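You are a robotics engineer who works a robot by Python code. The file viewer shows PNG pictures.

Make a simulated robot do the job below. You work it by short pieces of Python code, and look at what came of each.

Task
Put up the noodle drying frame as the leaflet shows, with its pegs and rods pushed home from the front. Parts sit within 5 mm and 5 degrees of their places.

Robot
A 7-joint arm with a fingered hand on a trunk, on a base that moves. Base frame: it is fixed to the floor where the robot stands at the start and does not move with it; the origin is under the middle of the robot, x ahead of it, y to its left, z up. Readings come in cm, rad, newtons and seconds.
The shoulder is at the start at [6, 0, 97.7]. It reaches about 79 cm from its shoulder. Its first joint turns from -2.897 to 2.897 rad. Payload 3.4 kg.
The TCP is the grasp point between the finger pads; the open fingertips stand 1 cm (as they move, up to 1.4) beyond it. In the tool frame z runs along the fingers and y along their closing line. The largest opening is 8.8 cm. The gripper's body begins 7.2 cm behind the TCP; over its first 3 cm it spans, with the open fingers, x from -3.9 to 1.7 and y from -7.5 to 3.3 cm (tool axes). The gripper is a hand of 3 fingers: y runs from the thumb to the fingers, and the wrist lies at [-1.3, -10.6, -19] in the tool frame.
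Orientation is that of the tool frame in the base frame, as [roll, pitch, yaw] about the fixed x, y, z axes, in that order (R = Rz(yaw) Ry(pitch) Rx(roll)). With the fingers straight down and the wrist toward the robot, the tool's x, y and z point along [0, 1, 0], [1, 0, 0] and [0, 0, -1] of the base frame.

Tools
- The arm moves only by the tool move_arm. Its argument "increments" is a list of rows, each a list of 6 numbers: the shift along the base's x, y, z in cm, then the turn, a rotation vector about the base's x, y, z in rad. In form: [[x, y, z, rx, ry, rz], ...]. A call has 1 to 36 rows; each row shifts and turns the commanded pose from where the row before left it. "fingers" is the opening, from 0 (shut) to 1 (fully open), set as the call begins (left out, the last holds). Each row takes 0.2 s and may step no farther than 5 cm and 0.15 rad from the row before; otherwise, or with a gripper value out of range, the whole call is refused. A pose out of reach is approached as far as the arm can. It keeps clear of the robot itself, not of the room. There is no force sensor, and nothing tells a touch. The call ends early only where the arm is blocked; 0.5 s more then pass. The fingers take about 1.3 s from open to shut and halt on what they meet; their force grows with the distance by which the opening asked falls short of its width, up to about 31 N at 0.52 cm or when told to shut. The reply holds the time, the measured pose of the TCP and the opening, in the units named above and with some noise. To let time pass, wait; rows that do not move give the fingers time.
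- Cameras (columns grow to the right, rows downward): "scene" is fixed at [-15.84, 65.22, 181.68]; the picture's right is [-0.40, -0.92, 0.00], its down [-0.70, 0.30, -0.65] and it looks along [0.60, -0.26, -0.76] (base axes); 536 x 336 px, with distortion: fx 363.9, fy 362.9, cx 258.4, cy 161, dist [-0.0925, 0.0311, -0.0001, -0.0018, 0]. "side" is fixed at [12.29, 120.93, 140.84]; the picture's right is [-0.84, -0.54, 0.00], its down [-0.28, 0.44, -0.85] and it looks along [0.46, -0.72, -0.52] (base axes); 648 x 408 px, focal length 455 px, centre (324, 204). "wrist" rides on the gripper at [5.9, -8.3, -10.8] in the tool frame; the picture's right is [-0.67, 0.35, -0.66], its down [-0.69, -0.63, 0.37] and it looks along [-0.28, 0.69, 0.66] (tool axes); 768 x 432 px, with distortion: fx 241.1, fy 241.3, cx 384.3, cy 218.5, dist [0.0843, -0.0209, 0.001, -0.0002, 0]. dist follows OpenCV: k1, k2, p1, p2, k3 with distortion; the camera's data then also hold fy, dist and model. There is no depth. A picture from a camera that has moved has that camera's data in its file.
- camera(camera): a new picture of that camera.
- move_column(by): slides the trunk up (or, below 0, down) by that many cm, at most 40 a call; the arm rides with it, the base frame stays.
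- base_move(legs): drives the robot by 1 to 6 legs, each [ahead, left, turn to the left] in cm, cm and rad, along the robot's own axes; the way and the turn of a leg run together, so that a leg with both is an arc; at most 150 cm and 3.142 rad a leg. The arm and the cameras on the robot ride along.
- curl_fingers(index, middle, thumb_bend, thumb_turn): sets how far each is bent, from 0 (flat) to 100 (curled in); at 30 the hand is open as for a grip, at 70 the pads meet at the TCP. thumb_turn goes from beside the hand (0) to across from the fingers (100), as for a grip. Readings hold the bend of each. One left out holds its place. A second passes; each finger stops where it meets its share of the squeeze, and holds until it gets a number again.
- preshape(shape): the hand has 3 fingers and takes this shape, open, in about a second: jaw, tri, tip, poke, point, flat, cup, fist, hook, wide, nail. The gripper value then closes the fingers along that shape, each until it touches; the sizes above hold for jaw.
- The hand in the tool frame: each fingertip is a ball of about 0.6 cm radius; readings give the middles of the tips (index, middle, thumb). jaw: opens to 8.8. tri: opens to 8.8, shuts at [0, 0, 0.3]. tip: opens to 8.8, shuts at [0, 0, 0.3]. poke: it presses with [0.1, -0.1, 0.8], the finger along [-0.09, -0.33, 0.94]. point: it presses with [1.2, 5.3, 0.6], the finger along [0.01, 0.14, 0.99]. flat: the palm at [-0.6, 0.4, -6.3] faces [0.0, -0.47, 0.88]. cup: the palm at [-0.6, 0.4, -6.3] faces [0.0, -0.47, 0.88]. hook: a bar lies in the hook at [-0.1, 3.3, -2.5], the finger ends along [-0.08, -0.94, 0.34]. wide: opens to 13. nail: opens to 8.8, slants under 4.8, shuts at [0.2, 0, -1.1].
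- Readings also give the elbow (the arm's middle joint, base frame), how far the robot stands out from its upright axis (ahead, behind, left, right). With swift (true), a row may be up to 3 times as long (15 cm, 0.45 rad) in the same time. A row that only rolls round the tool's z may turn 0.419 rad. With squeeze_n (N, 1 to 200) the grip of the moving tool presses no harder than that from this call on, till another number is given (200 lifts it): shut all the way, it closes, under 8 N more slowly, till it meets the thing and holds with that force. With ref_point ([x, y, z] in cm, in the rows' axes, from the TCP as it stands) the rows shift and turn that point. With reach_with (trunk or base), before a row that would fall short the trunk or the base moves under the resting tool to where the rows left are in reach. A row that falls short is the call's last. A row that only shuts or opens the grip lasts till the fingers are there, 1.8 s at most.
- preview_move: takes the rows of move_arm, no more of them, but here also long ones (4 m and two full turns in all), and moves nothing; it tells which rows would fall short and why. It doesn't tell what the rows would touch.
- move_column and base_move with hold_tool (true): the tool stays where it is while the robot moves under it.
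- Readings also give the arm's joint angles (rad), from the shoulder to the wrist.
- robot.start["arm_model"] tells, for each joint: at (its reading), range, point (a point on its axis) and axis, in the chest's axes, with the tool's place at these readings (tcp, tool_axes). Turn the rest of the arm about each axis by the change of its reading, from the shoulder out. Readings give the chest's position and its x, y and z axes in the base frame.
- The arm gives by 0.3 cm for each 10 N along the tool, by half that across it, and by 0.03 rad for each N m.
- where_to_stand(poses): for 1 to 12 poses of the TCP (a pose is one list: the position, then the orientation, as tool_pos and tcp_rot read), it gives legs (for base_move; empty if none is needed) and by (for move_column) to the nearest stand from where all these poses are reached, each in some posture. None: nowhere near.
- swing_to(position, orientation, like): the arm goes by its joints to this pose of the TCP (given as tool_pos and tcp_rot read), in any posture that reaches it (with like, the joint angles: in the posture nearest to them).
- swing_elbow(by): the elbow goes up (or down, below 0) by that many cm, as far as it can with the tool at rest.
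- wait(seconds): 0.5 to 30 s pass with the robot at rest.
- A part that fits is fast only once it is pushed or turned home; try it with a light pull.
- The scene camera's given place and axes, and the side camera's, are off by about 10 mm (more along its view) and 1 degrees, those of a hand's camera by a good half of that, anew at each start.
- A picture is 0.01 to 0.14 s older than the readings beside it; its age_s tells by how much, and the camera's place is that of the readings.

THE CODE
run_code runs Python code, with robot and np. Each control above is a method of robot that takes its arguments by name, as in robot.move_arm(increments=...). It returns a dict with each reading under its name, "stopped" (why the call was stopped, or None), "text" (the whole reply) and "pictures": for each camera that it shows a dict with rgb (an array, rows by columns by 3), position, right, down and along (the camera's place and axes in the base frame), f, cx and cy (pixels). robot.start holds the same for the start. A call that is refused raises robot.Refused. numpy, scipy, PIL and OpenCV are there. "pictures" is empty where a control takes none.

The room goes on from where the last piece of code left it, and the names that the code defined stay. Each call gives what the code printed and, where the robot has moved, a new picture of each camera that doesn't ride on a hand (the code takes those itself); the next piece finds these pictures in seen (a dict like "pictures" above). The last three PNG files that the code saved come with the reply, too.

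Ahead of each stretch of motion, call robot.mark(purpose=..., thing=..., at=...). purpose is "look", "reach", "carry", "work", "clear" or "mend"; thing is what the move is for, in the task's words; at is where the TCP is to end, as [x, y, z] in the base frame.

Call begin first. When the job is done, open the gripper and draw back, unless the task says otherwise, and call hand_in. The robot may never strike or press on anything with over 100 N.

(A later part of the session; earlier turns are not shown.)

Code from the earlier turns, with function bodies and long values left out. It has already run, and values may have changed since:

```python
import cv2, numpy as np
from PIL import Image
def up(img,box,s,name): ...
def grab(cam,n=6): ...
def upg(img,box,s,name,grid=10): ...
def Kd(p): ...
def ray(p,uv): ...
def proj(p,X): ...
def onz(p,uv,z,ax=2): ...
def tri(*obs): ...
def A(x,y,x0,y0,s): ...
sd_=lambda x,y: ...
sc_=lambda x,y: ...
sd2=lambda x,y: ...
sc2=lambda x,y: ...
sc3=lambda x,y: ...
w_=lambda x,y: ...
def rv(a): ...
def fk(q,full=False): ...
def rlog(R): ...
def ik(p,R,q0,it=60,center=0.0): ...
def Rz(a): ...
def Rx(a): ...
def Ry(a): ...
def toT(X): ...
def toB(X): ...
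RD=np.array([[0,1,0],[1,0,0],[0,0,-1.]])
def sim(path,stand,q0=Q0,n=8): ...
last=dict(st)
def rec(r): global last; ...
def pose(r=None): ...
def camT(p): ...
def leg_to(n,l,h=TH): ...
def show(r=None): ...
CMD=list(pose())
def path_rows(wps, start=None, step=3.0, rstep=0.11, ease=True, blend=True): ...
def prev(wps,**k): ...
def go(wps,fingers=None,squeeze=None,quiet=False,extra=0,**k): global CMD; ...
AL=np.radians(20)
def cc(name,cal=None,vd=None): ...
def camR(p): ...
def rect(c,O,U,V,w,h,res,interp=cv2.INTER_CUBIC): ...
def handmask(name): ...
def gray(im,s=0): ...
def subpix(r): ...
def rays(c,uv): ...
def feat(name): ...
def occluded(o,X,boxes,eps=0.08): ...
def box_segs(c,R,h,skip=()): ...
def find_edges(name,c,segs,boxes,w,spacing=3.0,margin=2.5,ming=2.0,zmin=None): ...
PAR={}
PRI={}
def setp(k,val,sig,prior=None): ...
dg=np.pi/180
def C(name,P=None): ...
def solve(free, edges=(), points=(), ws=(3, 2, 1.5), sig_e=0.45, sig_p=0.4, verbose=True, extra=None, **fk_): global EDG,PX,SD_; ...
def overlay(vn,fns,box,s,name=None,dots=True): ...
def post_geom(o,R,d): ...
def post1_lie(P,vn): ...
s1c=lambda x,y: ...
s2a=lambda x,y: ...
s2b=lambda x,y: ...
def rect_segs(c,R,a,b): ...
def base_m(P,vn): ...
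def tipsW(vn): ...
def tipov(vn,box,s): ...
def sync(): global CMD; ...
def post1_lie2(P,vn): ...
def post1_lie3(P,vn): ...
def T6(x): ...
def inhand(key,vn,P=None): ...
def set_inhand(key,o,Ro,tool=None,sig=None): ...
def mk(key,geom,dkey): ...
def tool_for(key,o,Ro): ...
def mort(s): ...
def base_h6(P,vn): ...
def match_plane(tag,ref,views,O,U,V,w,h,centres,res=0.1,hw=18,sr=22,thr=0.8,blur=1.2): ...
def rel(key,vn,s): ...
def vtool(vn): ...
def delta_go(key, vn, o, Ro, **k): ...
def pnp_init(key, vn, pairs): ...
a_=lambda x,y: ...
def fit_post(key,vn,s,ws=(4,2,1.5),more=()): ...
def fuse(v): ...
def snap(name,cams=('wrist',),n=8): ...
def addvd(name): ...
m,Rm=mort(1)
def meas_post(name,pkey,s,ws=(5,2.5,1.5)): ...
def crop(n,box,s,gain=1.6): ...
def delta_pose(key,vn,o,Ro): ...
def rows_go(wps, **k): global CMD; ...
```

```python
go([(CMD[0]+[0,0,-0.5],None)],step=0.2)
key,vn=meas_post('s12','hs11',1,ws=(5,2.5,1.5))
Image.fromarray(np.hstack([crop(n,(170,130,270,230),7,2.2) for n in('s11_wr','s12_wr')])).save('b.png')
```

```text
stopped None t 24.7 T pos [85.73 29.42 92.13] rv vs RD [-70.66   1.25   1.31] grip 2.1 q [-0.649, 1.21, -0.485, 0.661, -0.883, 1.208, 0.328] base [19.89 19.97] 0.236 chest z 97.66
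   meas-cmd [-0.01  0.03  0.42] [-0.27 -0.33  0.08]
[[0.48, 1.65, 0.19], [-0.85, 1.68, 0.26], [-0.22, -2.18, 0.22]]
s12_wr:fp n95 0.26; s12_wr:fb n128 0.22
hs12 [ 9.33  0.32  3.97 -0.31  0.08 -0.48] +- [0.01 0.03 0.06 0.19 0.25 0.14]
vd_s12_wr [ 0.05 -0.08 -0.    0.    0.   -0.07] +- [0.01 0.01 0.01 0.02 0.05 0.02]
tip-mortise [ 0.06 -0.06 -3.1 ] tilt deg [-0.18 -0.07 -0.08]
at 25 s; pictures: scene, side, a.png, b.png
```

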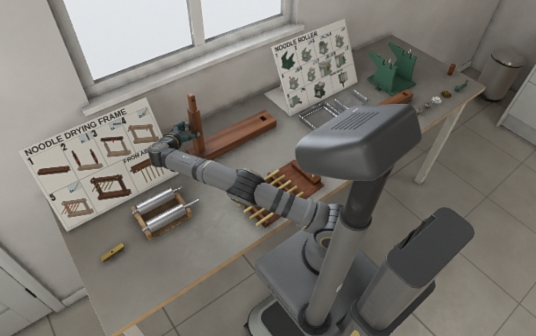

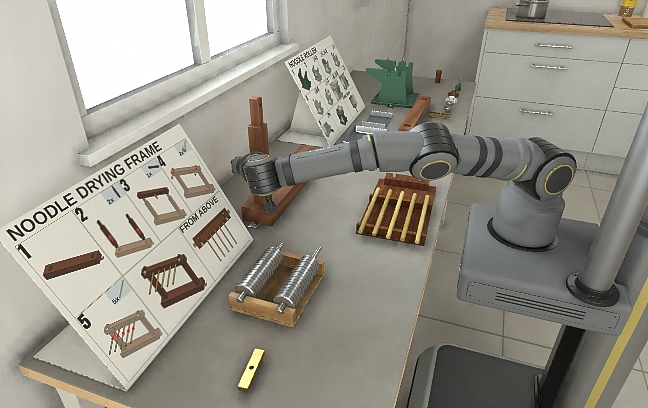

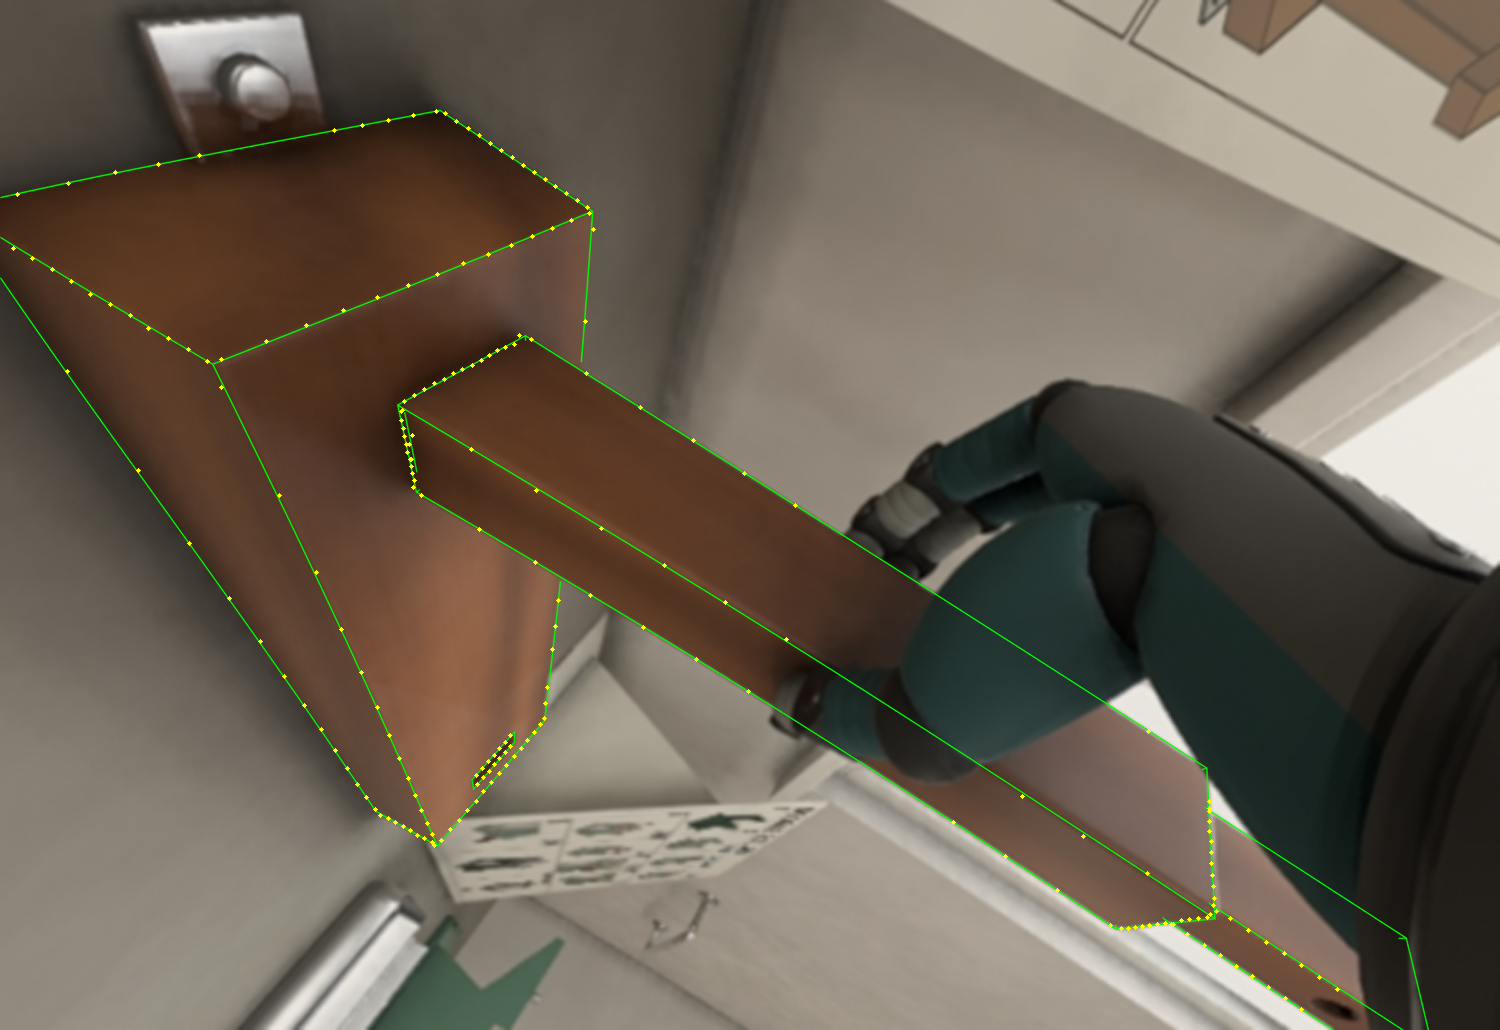

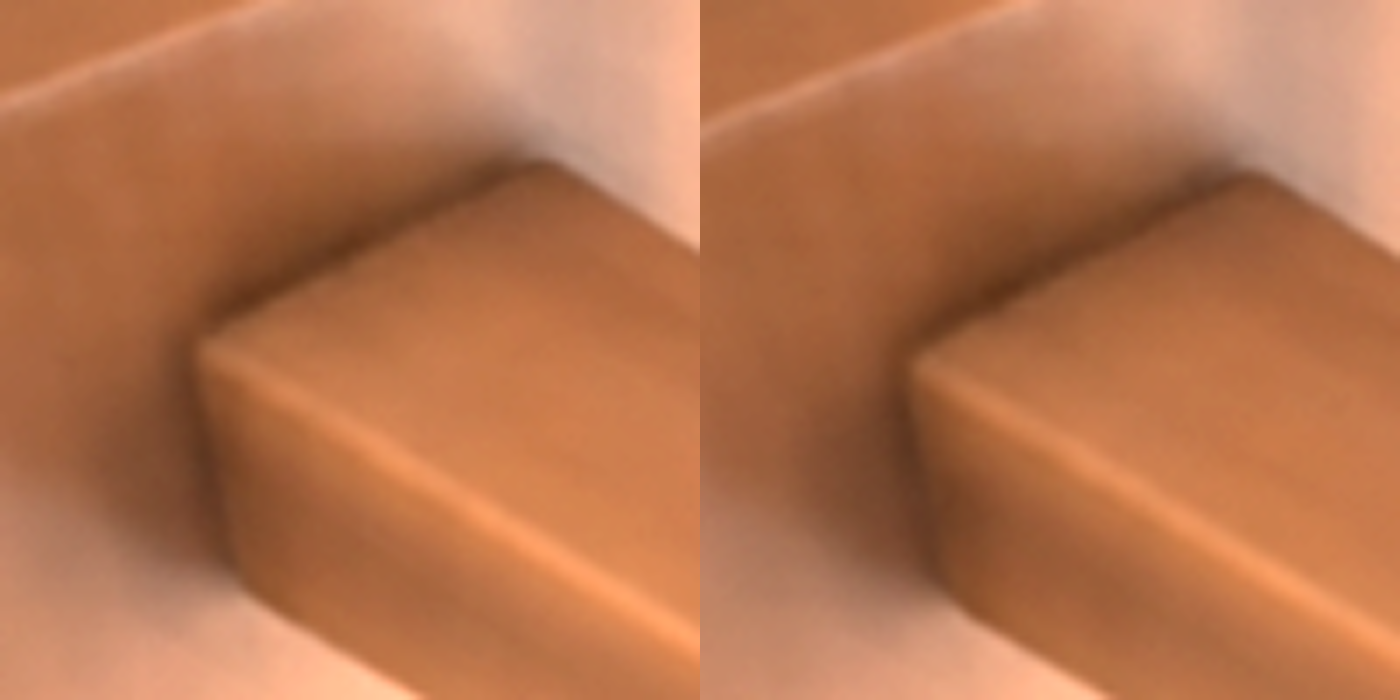

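```python
go([(CMD[0]+[0,0,0.85],None)],step=0.45)
key,vn=meas_post('s13','hs12',1,ws=(5,2.5,1.5))
```

```text
stopped None t 25.3 T pos [85.91 29.33 92.18] rv vs RD [-70.46   1.65   1.45] grip 2.09 q [-0.648, 1.201, -0.483, 0.663, -0.878, 1.208, 0.319] base [19.89 19.97] 0.236 chest z 97.63
   meas-cmd [ 0.18 -0.06 -0.38] [-0.07  0.05 -0.03]
[[0.54, 1.71, 0.24], [-0.84, 1.68, 0.32], [0.02, -2.16, 0.23]]
s13_wr:fp n96 0.21; s13_wr:fb n128 0.21
hs13 [ 9.43  0.35  3.99  0.29 -0.03  0.3 ] +- [0.01 0.03 0.05 0.18 0.25 0.14]
vd_s13_wr [-0.07 -0.02  0.07 -0.07  0.03 -0.02] +- [0.01 0.01 0.01 0.02 0.05 0.02]
tip-mortise [ 0.04 -0.04 -3.1 ] tilt deg [-0.03  0.13 -0.46]
at 25 s; pictures: scene, side, a.png
```

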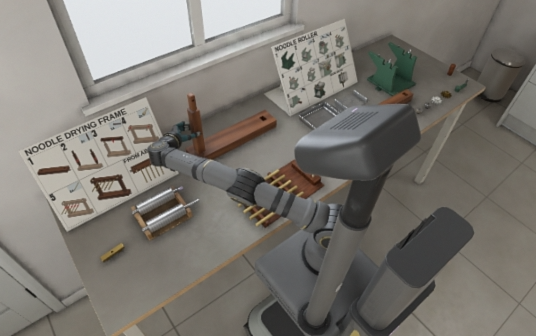

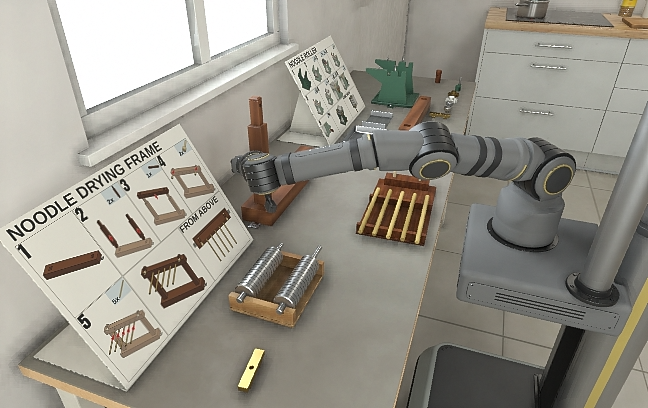

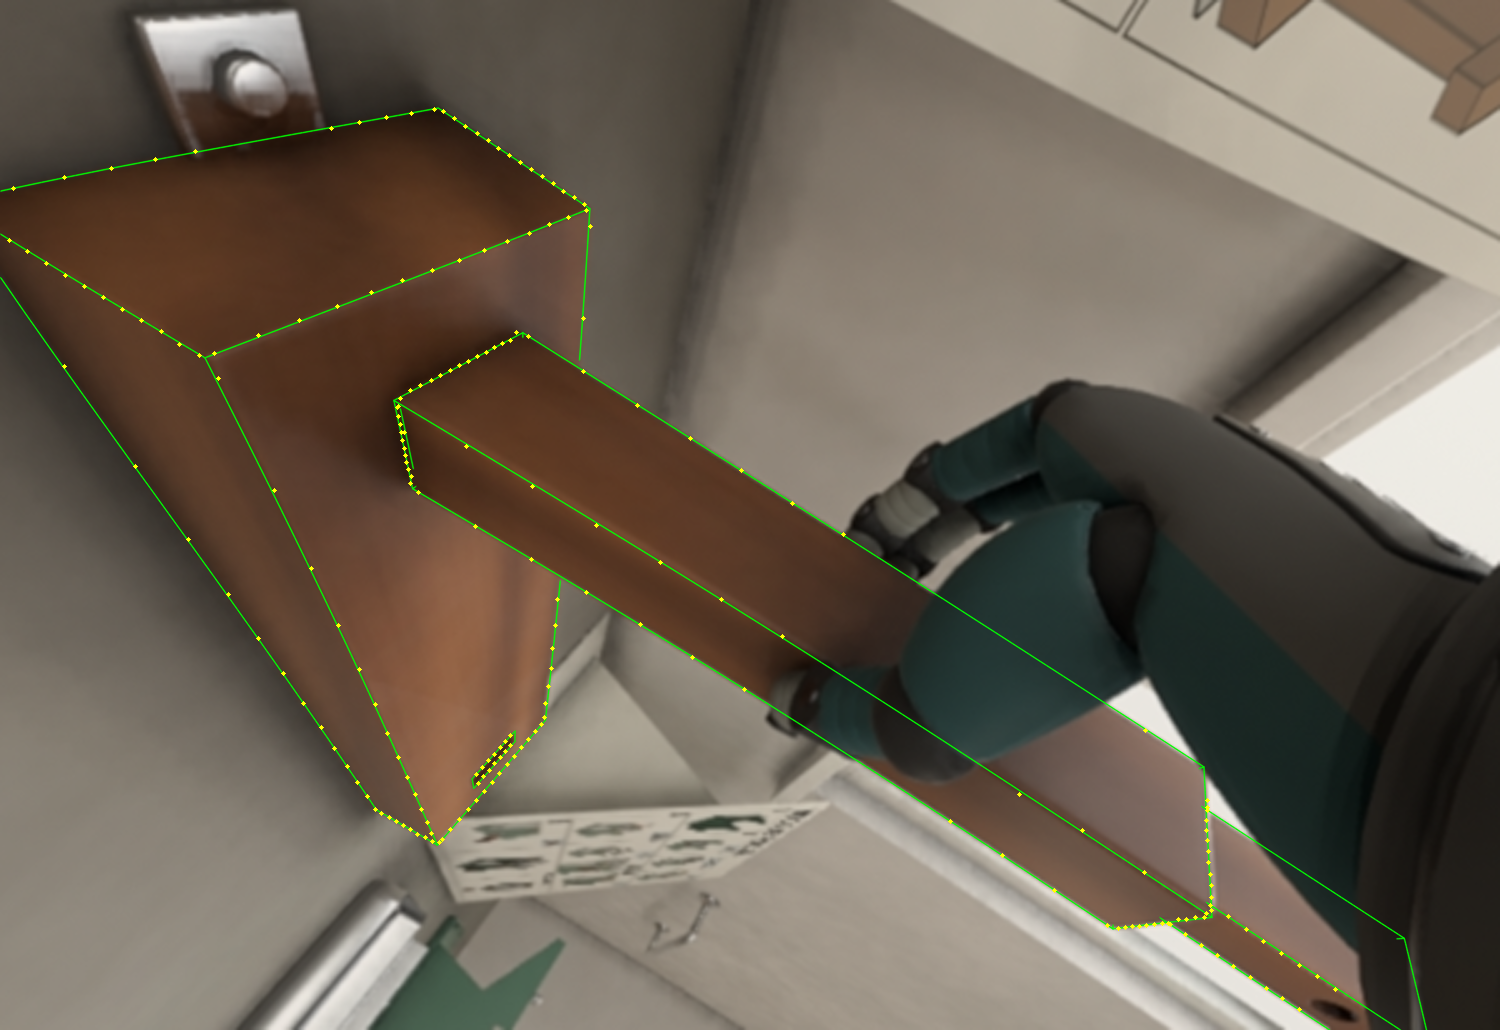

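```python
setp('p2lie',[55.8,-13.2,0],np.array([3,3,.2]))
def mklie(key):
    def f(P,vn):
        d=P['d_post'];p=P[key];return post_geom(np.array([p[0],p[1],P['ztab'][0]+d[1]/2]),Rz(p[2])@Rx(np.pi/2),d)
    f.__name__=key;return f
post2_lie=mklie('p2lie')
a=onz(C('s0_sc'),sc2(182,745),81.02);b=onz(C('s0_sc'),sc2(238,787),81.02);e=onz(C('s0_sc'),sc2(622,560),81.02);print(a,b,e)
PAR['p2lie']=np.array([*((a+b)/2)[:2],np.arctan2(e[0]-b[0],b[1]-e[1])])
print(PX['barmortL'],PX['barmortR'])
# bar: frame origin at middle of its underside; dims: depth(n), length, height, mortise half spacing, mortise n, mortise l
setp('d_bar',[4.4,36.5,4.0,15,2.4,2.0],np.array([1,2,1,.05,.5,.5]))
def bar_geom(o,R,d):
    B=(o+R@[0,0,d[2]/2],R,d[:3]/2);top=o+R@[0,0,d[2]]
    return box_segs(*B)+rect_segs(top+R@[0,d[3],0],R,d[4],d[5])+rect_segs(top-R@[0,d[3],0],R,d[4],d[5]),[B]
mm=(PX['barmortL']+PX['barmortR'])/2;dd=PX['barmortR']-PX['barmortL']
setp('barlie',[mm[0],mm[1],np.arctan2(dd[0],-dd[1])],np.array([3,3,.2]))
def bar_lie(P,vn):
    p=P['barlie'];return bar_geom(np.array([p[0],p[1],P['ztab'][0]]),Rz(p[2]),P['d_bar'])
solve(['p2lie','barlie','d_bar'],edges=[(v,f) for v in('s0_si','s0_sc') for f in(post2_lie,bar_lie)],ws=(3,2,1.5))
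print(PAR['p2lie'][2]/dg,PAR['barlie'][2]/dg)
Image.fromarray(np.hstack([overlay('s0_sc',[post2_lie,bar_lie],(320,80,420,170),8),overlay('s0_si',[post2_lie,bar_lie],(385,85,455,175),8)])).save('a.png')
p=PAR['p2lie'];Rpost=Rz(p[2])@Rx(np.pi/2);opost=np.array([p[0],p[1],PAR['ztab'][0]+PAR['d_post'][1]/2])
Rg=Rz(p[2])@Rx(AL)@RD;pg=opost+Rpost@[0,0,10.4]-Rg@[0,0,0.3];print(pg)
p0,R0c=CMD
wps=[(p0+[0,4.2,0.5],R0c),(p0+[-10,4.2,3],R0c),((60,0,96),rv(rlog(Rg@R0c.T)*0.7)@R0c),(pg+[0,-1,7],Rg),(pg,Rg)]
prev(wps,step=4);
```

```text
[ 56.53 -14.73  81.02] [ 53.92 -14.89  81.02] [ 53.57 -34.85  81.02]
[ 62.04 -33.23  82.09] [ 61.25 -63.18  82.14]
s0_si:p2lie n41 0.33; s0_si:bar_lie n57 0.18; s0_sc:p2lie n52 0.17; s0_sc:bar_lie n51 0.17
p2lie [ 55.37 -14.95  -0.05] +- [0.04 0.09 0.  ]
barlie [ 61.66 -48.39  -0.02] +- [0.03 0.14 0.  ]
d_bar [ 4.44 37.22  3.98 15.    2.4   1.96] +- [0.05 0.22 0.06 0.05 0.5  0.35]
-2.9918046827939646 -1.361474226981871
[ 54.82 -25.44  79.79]
25 rows; every row is in reach
at 25 s; pictures: scene, side, a.png
```

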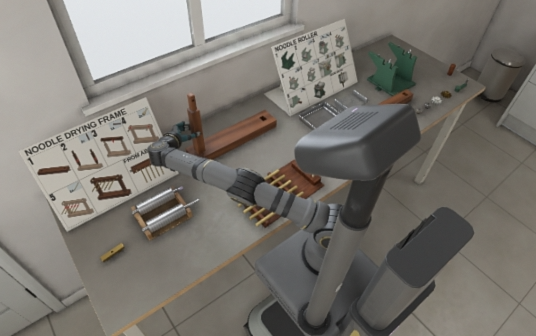

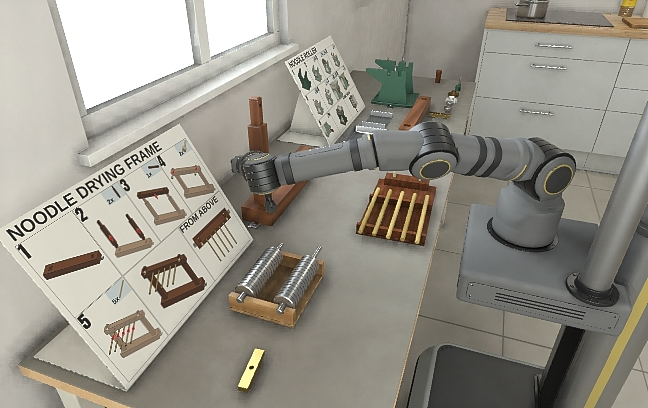

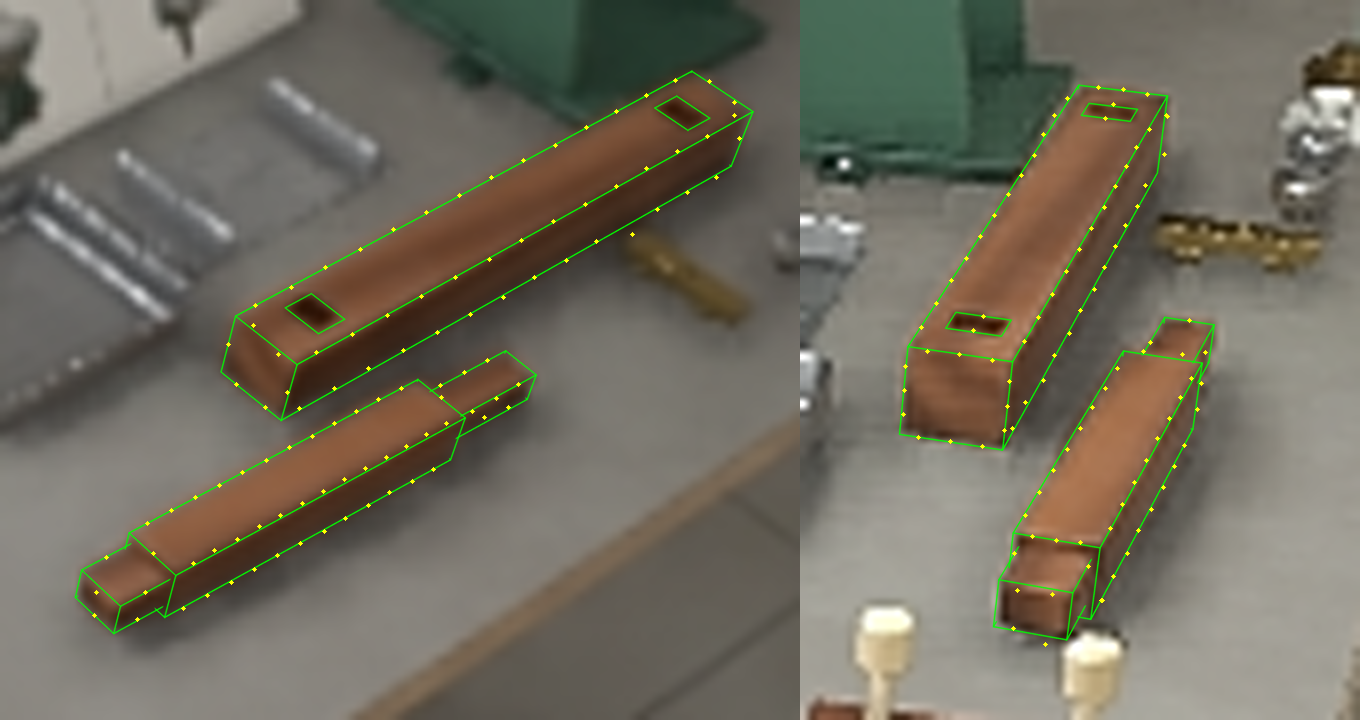

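```python
robot.mark(purpose='clear',thing='left post',at=toB([72,33.5,95]).tolist())
p0,R0c=CMD
rows_go([(p0,R0c)]*3,fingers=0.64);print(last['fingertips'])
snap('s14',('wrist',))
setp('post1',[0,0,0,0,0,0],np.array([.1,.1,.3,.02,.02,.02]))
def mkup(key,s):
    def f(P,vn):
        p=P['base'];d=P['d_base'];x=P[key]
        m=np.array([p[0],p[1],P['ztab'][0]+d[2]])+Rz(p[2])@[0,s*d[3],0]
        a,b=post_geom(m+x[:3],rv(x[3:])@Rz(p[2]),P['d_post']);return a,b+base_m(P,vn)[1]
    f.__name__=key;return f
post1=mkup('post1',1);OCC=[post1]
def base_o(P,v):
    a,b=base_m(P,v);return a,b+[b_ for g in OCC for b_ in g(P,v)[1]]
solve(['post1','vd_s14_wr'],edges=[('s14_wr',post1),('s14_wr',base_o)],ws=(3,1.5))
overlay('s14_wr',[post1,base_o],(40,20,640,432),2.5,'a.png');
```

```text
stopped None t 27.0 T pos [85.9  29.32 92.23] rv vs RD [-70.48   1.77   1.66] grip 5.81 q [-0.646, 1.201, -0.482, 0.661, -0.876, 1.21, 0.312] base [19.89 19.97] 0.236 chest z 97.65
   meas-cmd [ 0.16 -0.07 -0.33] [-0.1   0.26  0.06]
[[0.41, 3.39, 0.45], [-0.9, 3.35, 0.45], [-0.02, -3.43, 0.3]]
s14_wr:post1 n98 0.25; s14_wr:base_o n127 0.22
post1 [ 0.03 -0.03  0.1   0.1   0.02 -0.43] +- [0.02 0.04 0.03 0.21 0.12 0.19]
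at 27 s; pictures: scene, side, a.png
```

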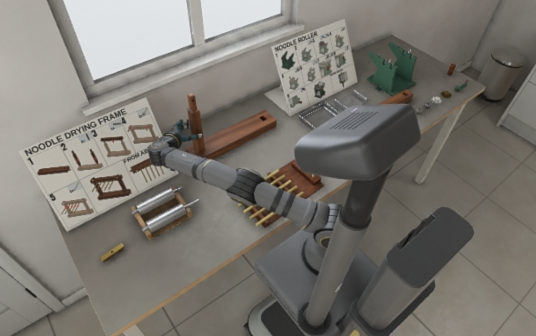

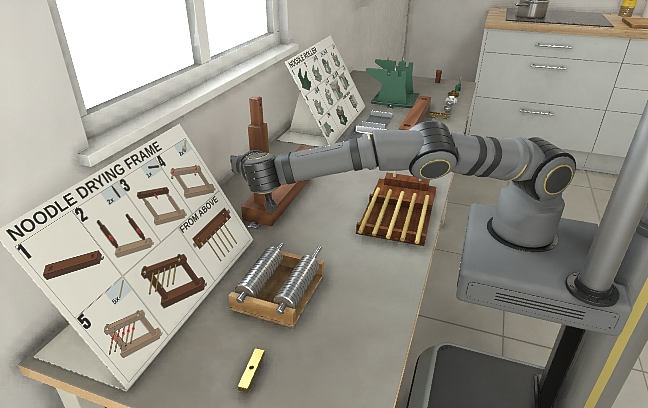

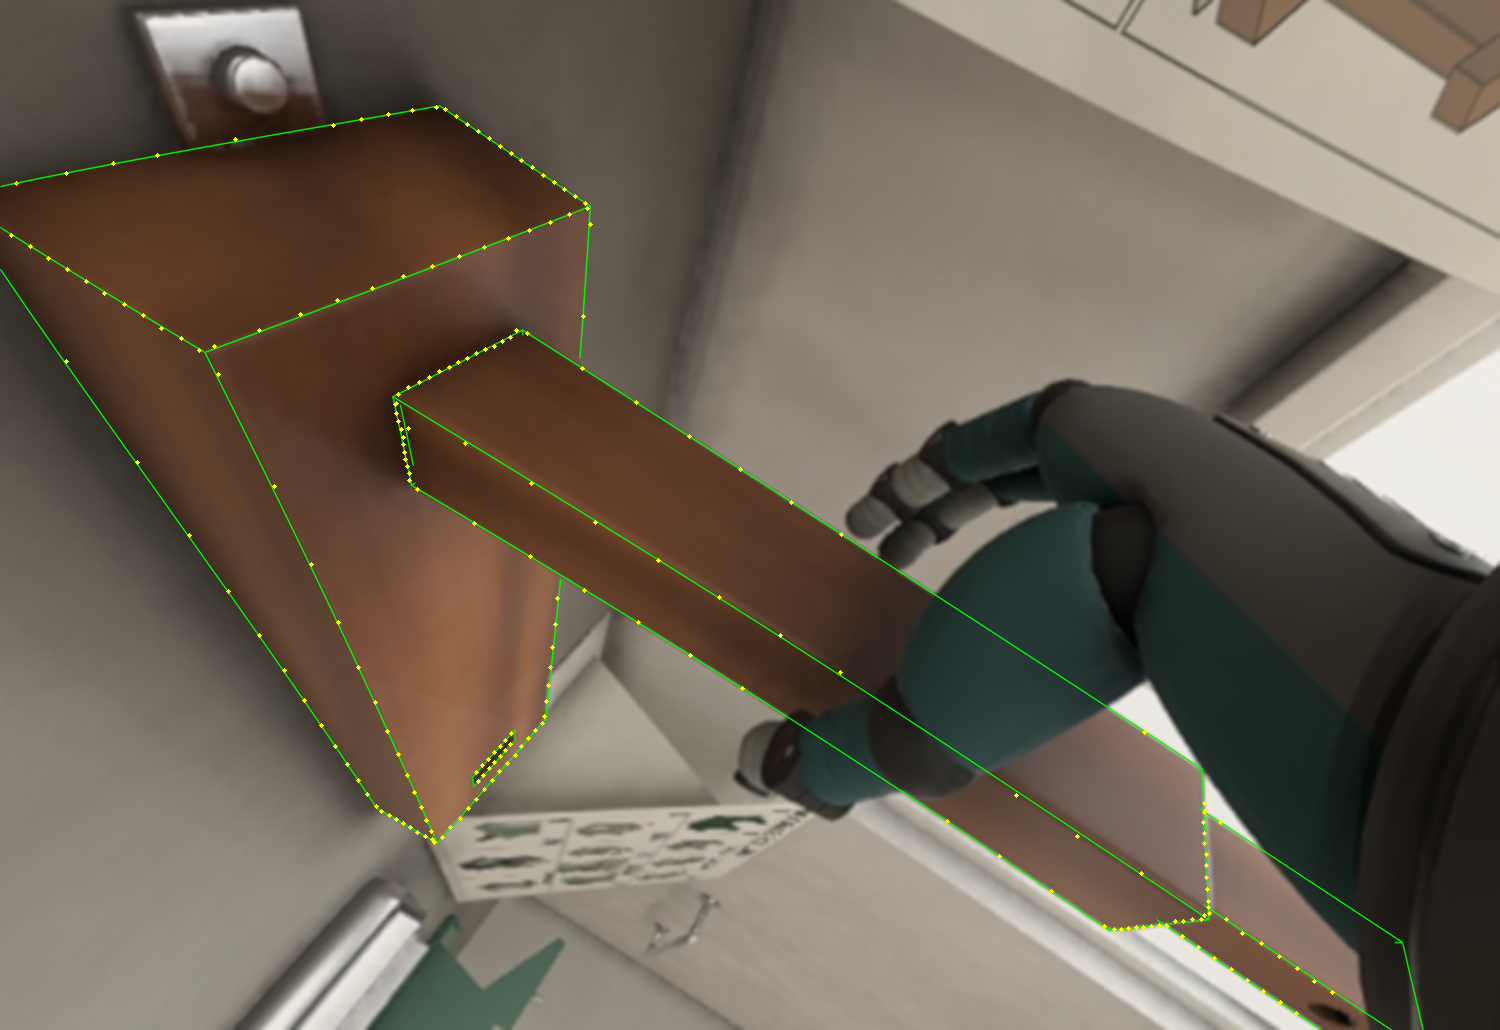

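```python
sync();p0,R0c=CMD
go([(p0+[0,4.3,0.6],R0c),(p0+[-3,4.6,1.2],R0c),((72,33,96),Rx(25*dg)@R0c)],step=2.0)
snap('s15',('wrist','side'))
robot.mark(purpose='reach',thing='right post',at=toB(pg).tolist())
r=rec(robot.base_move(legs=[leg_to(21.5,-5)]));show();sync()
v=snap('s16',('wrist','side','scene'));Image.fromarray(v['rgb']).resize((1536,864),Image.BICUBIC).save('a.png')
p0,R0c=CMD
wps=[((60,-15,94),rv(rlog(Rg@R0c.T)*0.8)@R0c),(pg+[0,-0.5,7],Rg)]
prev(wps+[(pg,Rg)]);
```

```text
time_s: 28.0
tool_pos: [76.53, 50.22, 92.78]
tcp_rot: [-3.024, 1.227, 1.914]
grip_width: 5.73
shape: jaw
bend: [44.0, 44.0, 44.0, 99.0]
fingertips: [[0.41, 3.39, 0.45], [-0.9, 3.35, 0.45], [-0.02, -3.43, 0.3]]
joint angles: [-0.564, 1.396, -0.363, 0.229, -0.918, 1.386, 0.164]
elbow: [39.82, 43.33, 98.52]
out of reach, approached as far as the arm can: row 2 (row 2: the arm is stretched; short by 0.4 cm and 0.0 rad)
joints allow a turn about the tool's z of: [0.0, 0.0]
trunk travel left (down, up): [-45.0, 14.0]
robot x, y, heading: [14.89, 23.93, 0.236]
stands out: [72.1, 27.7, 34.3, 28.0]
chest position: [14.84, 24.3, 97.42]
chest axes: [[0.9729, 0.2311, -0.0001], [-0.2311, 0.9729, -0.0011], [-0.0001, 0.0011, 1.0]]
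stopped None t 28.0 T pos [85.87 31.72 92.78] rv vs RD [-70.42   1.78   1.67] grip 5.73 q [-0.564, 1.396, -0.363, 0.229, -0.918, 1.386, 0.164] base [19.89 19.97] 0.236 chest z 97.42
   meas-cmd [0. 0. 0.] [0. 0. 0.]
stopped stopped in leg 1: the robot was blocked; the commanded pose is now the measured one t 34.0 T pos [86.26 25.47 92.81] rv vs RD [-70.76   1.27   2.01] grip 5.75 q [-0.578, 1.398, -0.367, 0.23, -0.922, 1.386, 0.166] base [19.65 13.3 ] 0.233 chest z 97.39
25 rows; every row is in reach
at 34 s; pictures: scene, side, a.png
```

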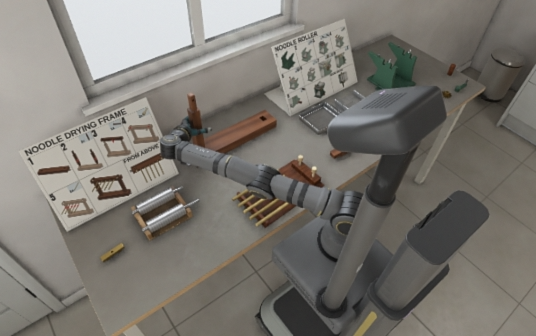

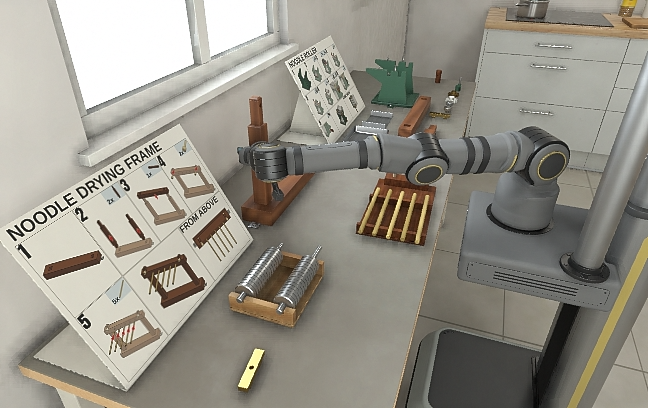

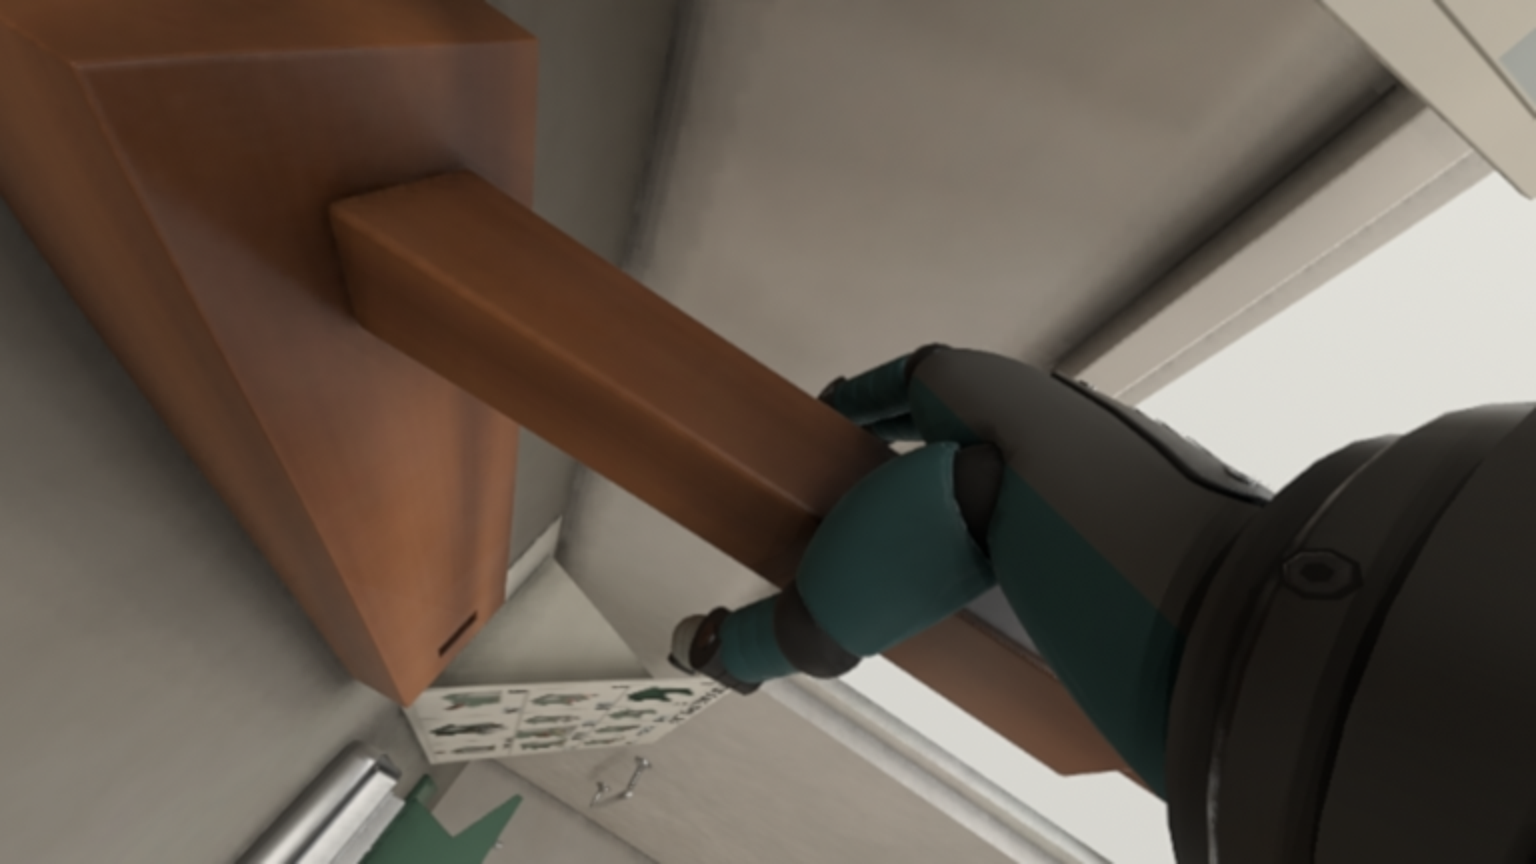

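```python
print(last['text'])
_go=go
class Halt(Exception): pass
def go(wps,**k):
    r=_go(wps,**k)
    if r['stopped'] or 'short by' in r['text'] or 'out of reach' in r['text']: raise Halt('move stopped or fell short')
    return r
_rows_go=rows_go
def rows_go(wps,**k):
    _rows_go(wps,**k);r=last
    if r['stopped'] or 'short by' in r['text'] or 'out of reach' in r['text']: raise Halt('move stopped or fell short')
def reach_ok(wps,**k):
    r=prev(wps,**k)
    if r.get('would fall short'): raise Halt('out of reach')
solve(['post1','vd_s16_wr'],edges=[('s16_wr',post1),('s16_wr',base_o)],ws=(6,3,1.5),verbose=2)
overlay('s16_wr',[post1,base_o],(0,0,640,432),2.3,'a.png')
overlay('s16_si',[post1,base_o],(215,85,340,235),6,'b.png');
```

```text
time_s: 34.0
tool_pos: [78.32, 44.22, 92.81]
tcp_rot: [-3.033, 1.233, 1.915]
grip_width: 5.75
shape: jaw
bend: [44.0, 44.0, 44.0, 99.0]
fingertips: [[0.41, 3.39, 0.45], [-0.9, 3.35, 0.45], [-0.02, -3.43, 0.3]]
joint angles: [-0.578, 1.398, -0.367, 0.23, -0.922, 1.386, 0.166]
elbow: [41.33, 36.98, 98.64]
trunk travel left (down, up): [-44.7, 14.3]
robot x, y, heading: [16.15, 17.38, 0.233]
stands out: [71.9, 27.7, 34.9, 26.6]
chest position: [16.71, 17.71, 97.39]
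chest axes: [[0.9737, 0.2279, -0.0001], [-0.2279, 0.9737, -0.0011], [-0.0001, 0.0011, 1.0]]
stopped in leg 1: the robot was blocked; the commanded pose is now the measured one
s16_wr:post1 n60 0.29; s16_wr:base_o n96 0.21
post1 [ 0.05  0.02  0.09  0.26  0.01 -0.46] +- [0.03 0.04 0.04 0.2  0.15 0.19]
vd_s16_wr [-0.1   0.02 -0.05 -0.08  0.03 -0.04] +- [0.01 0.01 0.01 0.03 0.05 0.02]
at 34 s; pictures: a.png, b.png
```

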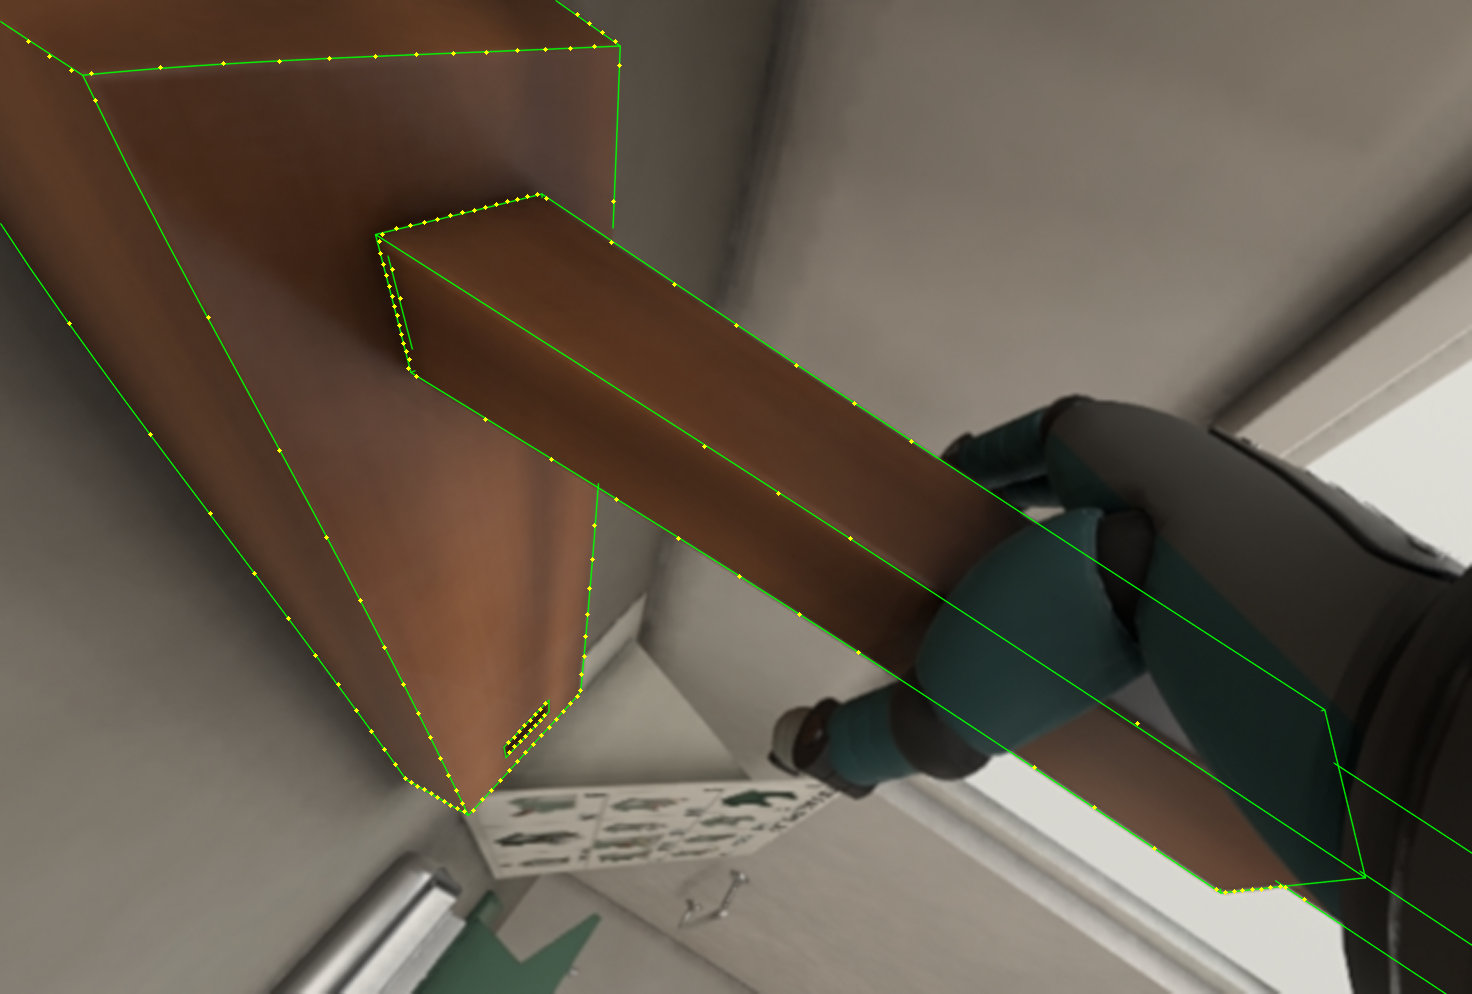

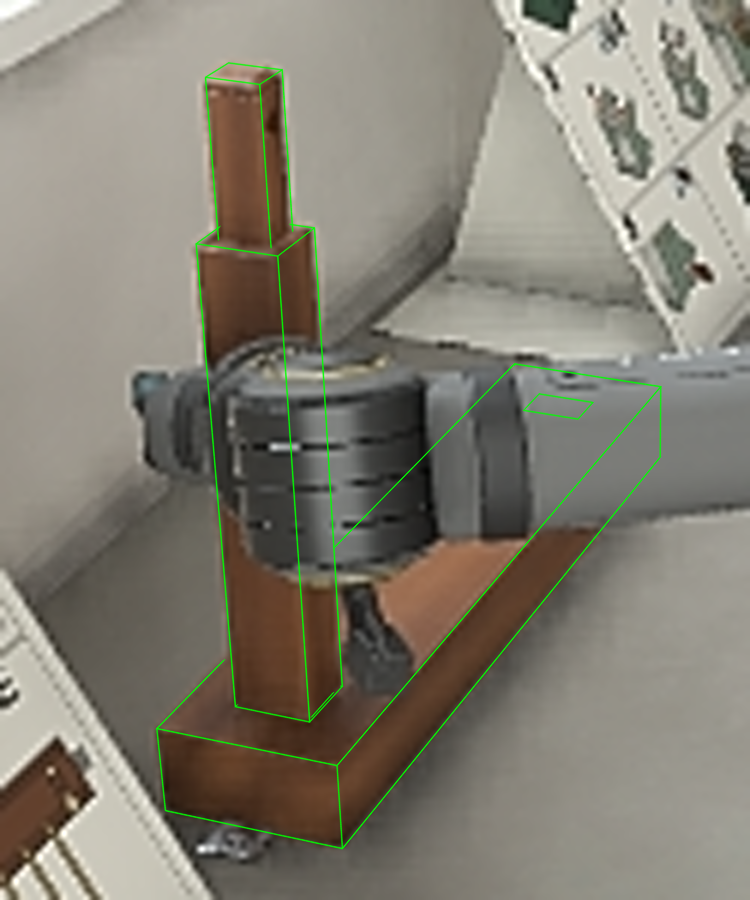

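```python
robot.mark(purpose='mend',thing='left post',at=toB([85.9,33.8,92.8]).tolist())
x,y,th=last['robot x, y, heading'];b=toT([x,y,0])
r=rec(robot.base_move(legs=[leg_to(b[0]-0.35,b[1]+8.2,th)]));show();sync()
snap('s17',('wrist',));p,R=pose();print(p+np.array(last['fingertips'])@R.T)
overlay('s17_wr',[post1,base_o],(0,0,768,432),2,'a.png',dots=False);
```

```text
stopped None t 35.3 T pos [85.87 33.49 92.76] rv vs RD [-70.87   1.36   1.93] grip 5.75 q [-0.578, 1.398, -0.367, 0.23, -0.922, 1.386, 0.166] base [20.17 21.48] 0.229 chest z 97.37
[[89.24 33.25 92.1 ]
 [89.25 32.82 93.34]
 [82.44 33.16 92.81]]
at 35 s; pictures: scene, side, a.png
```

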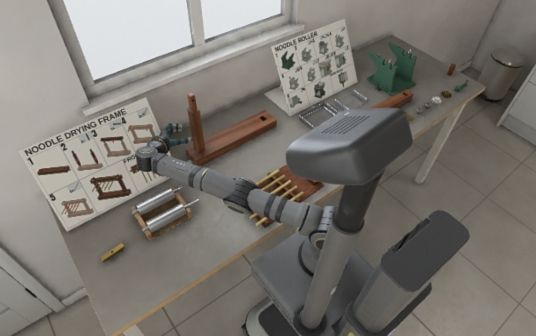

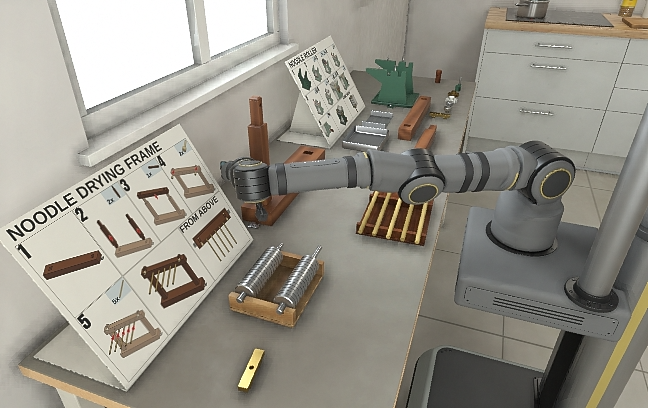

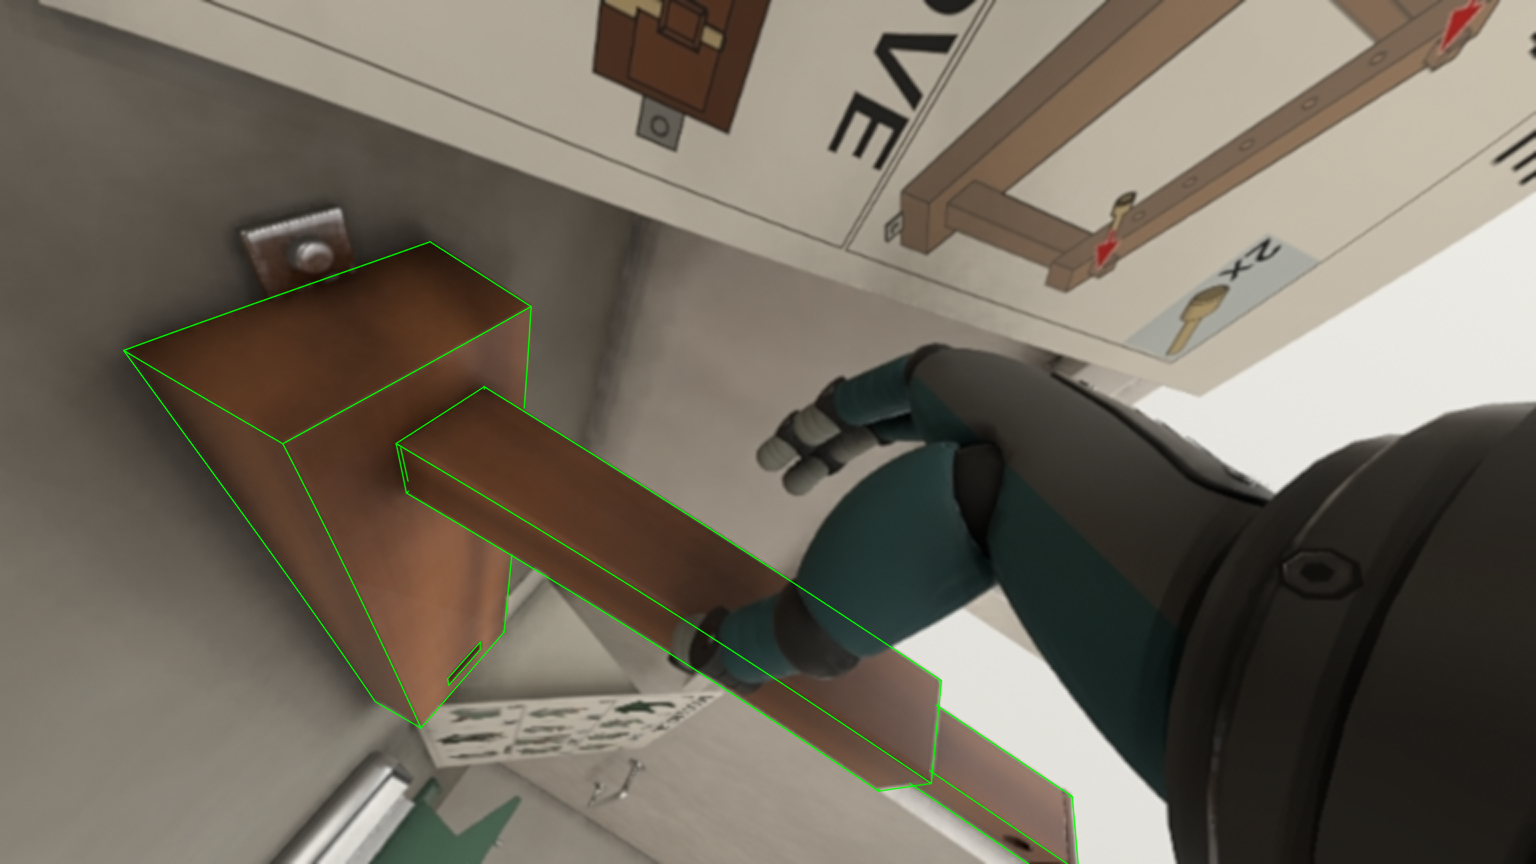

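```python
robot.mark(purpose='clear',thing='left post',at=toB([66,32,97]).tolist())
p0,R0c=CMD
wps=[(p0+[-2,0.3,0.2],R0c),(p0+[-8,0.5,1.2],R0c),((66,32,97),Rx(45*dg)@R0c)]
reach_ok(wps,step=2.5)
go(wps,step=2.5,fingers=0.72)
p,R=pose();assert p[0]<68
snap('s18',('wrist',))
robot.mark(purpose='reach',thing='right post',at=toB(pg).tolist())
r=rec(robot.base_move(legs=[leg_to(21.5,-5)]));show();sync()
v=snap('s19',('wrist','side','scene'));Image.fromarray(v['rgb']).resize((1536,864),Image.BICUBIC).save('a.png')
p0,R0c=CMD
wps=[(pg+[0,-0.5,7],Rg)]
prev(wps+[(pg,Rg)]);
```

```text
12 rows; every row is in reach
stopped None t 38.2 T pos [65.87 31.85 96.89] rv vs RD [-25.8    0.35   2.34] grip 6.37 q [-0.918, 0.019, -0.4, 1.939, -0.815, 0.911, 0.756] base [20.17 21.47] 0.229 chest z 97.33
   meas-cmd [-0.13 -0.15 -0.11] [ 0.08 -0.09  0.19]
stopped None t 39.9 T pos [67.36  5.45 97.02] rv vs RD [-25.69   0.32   2.72] grip 6.37 q [-0.918, 0.019, -0.401, 1.941, -0.815, 0.911, 0.754] base [21.5  -5.14] 0.237 chest z 97.36
16 rows; every row is in reach
at 40 s; pictures: scene, side, a.png
```

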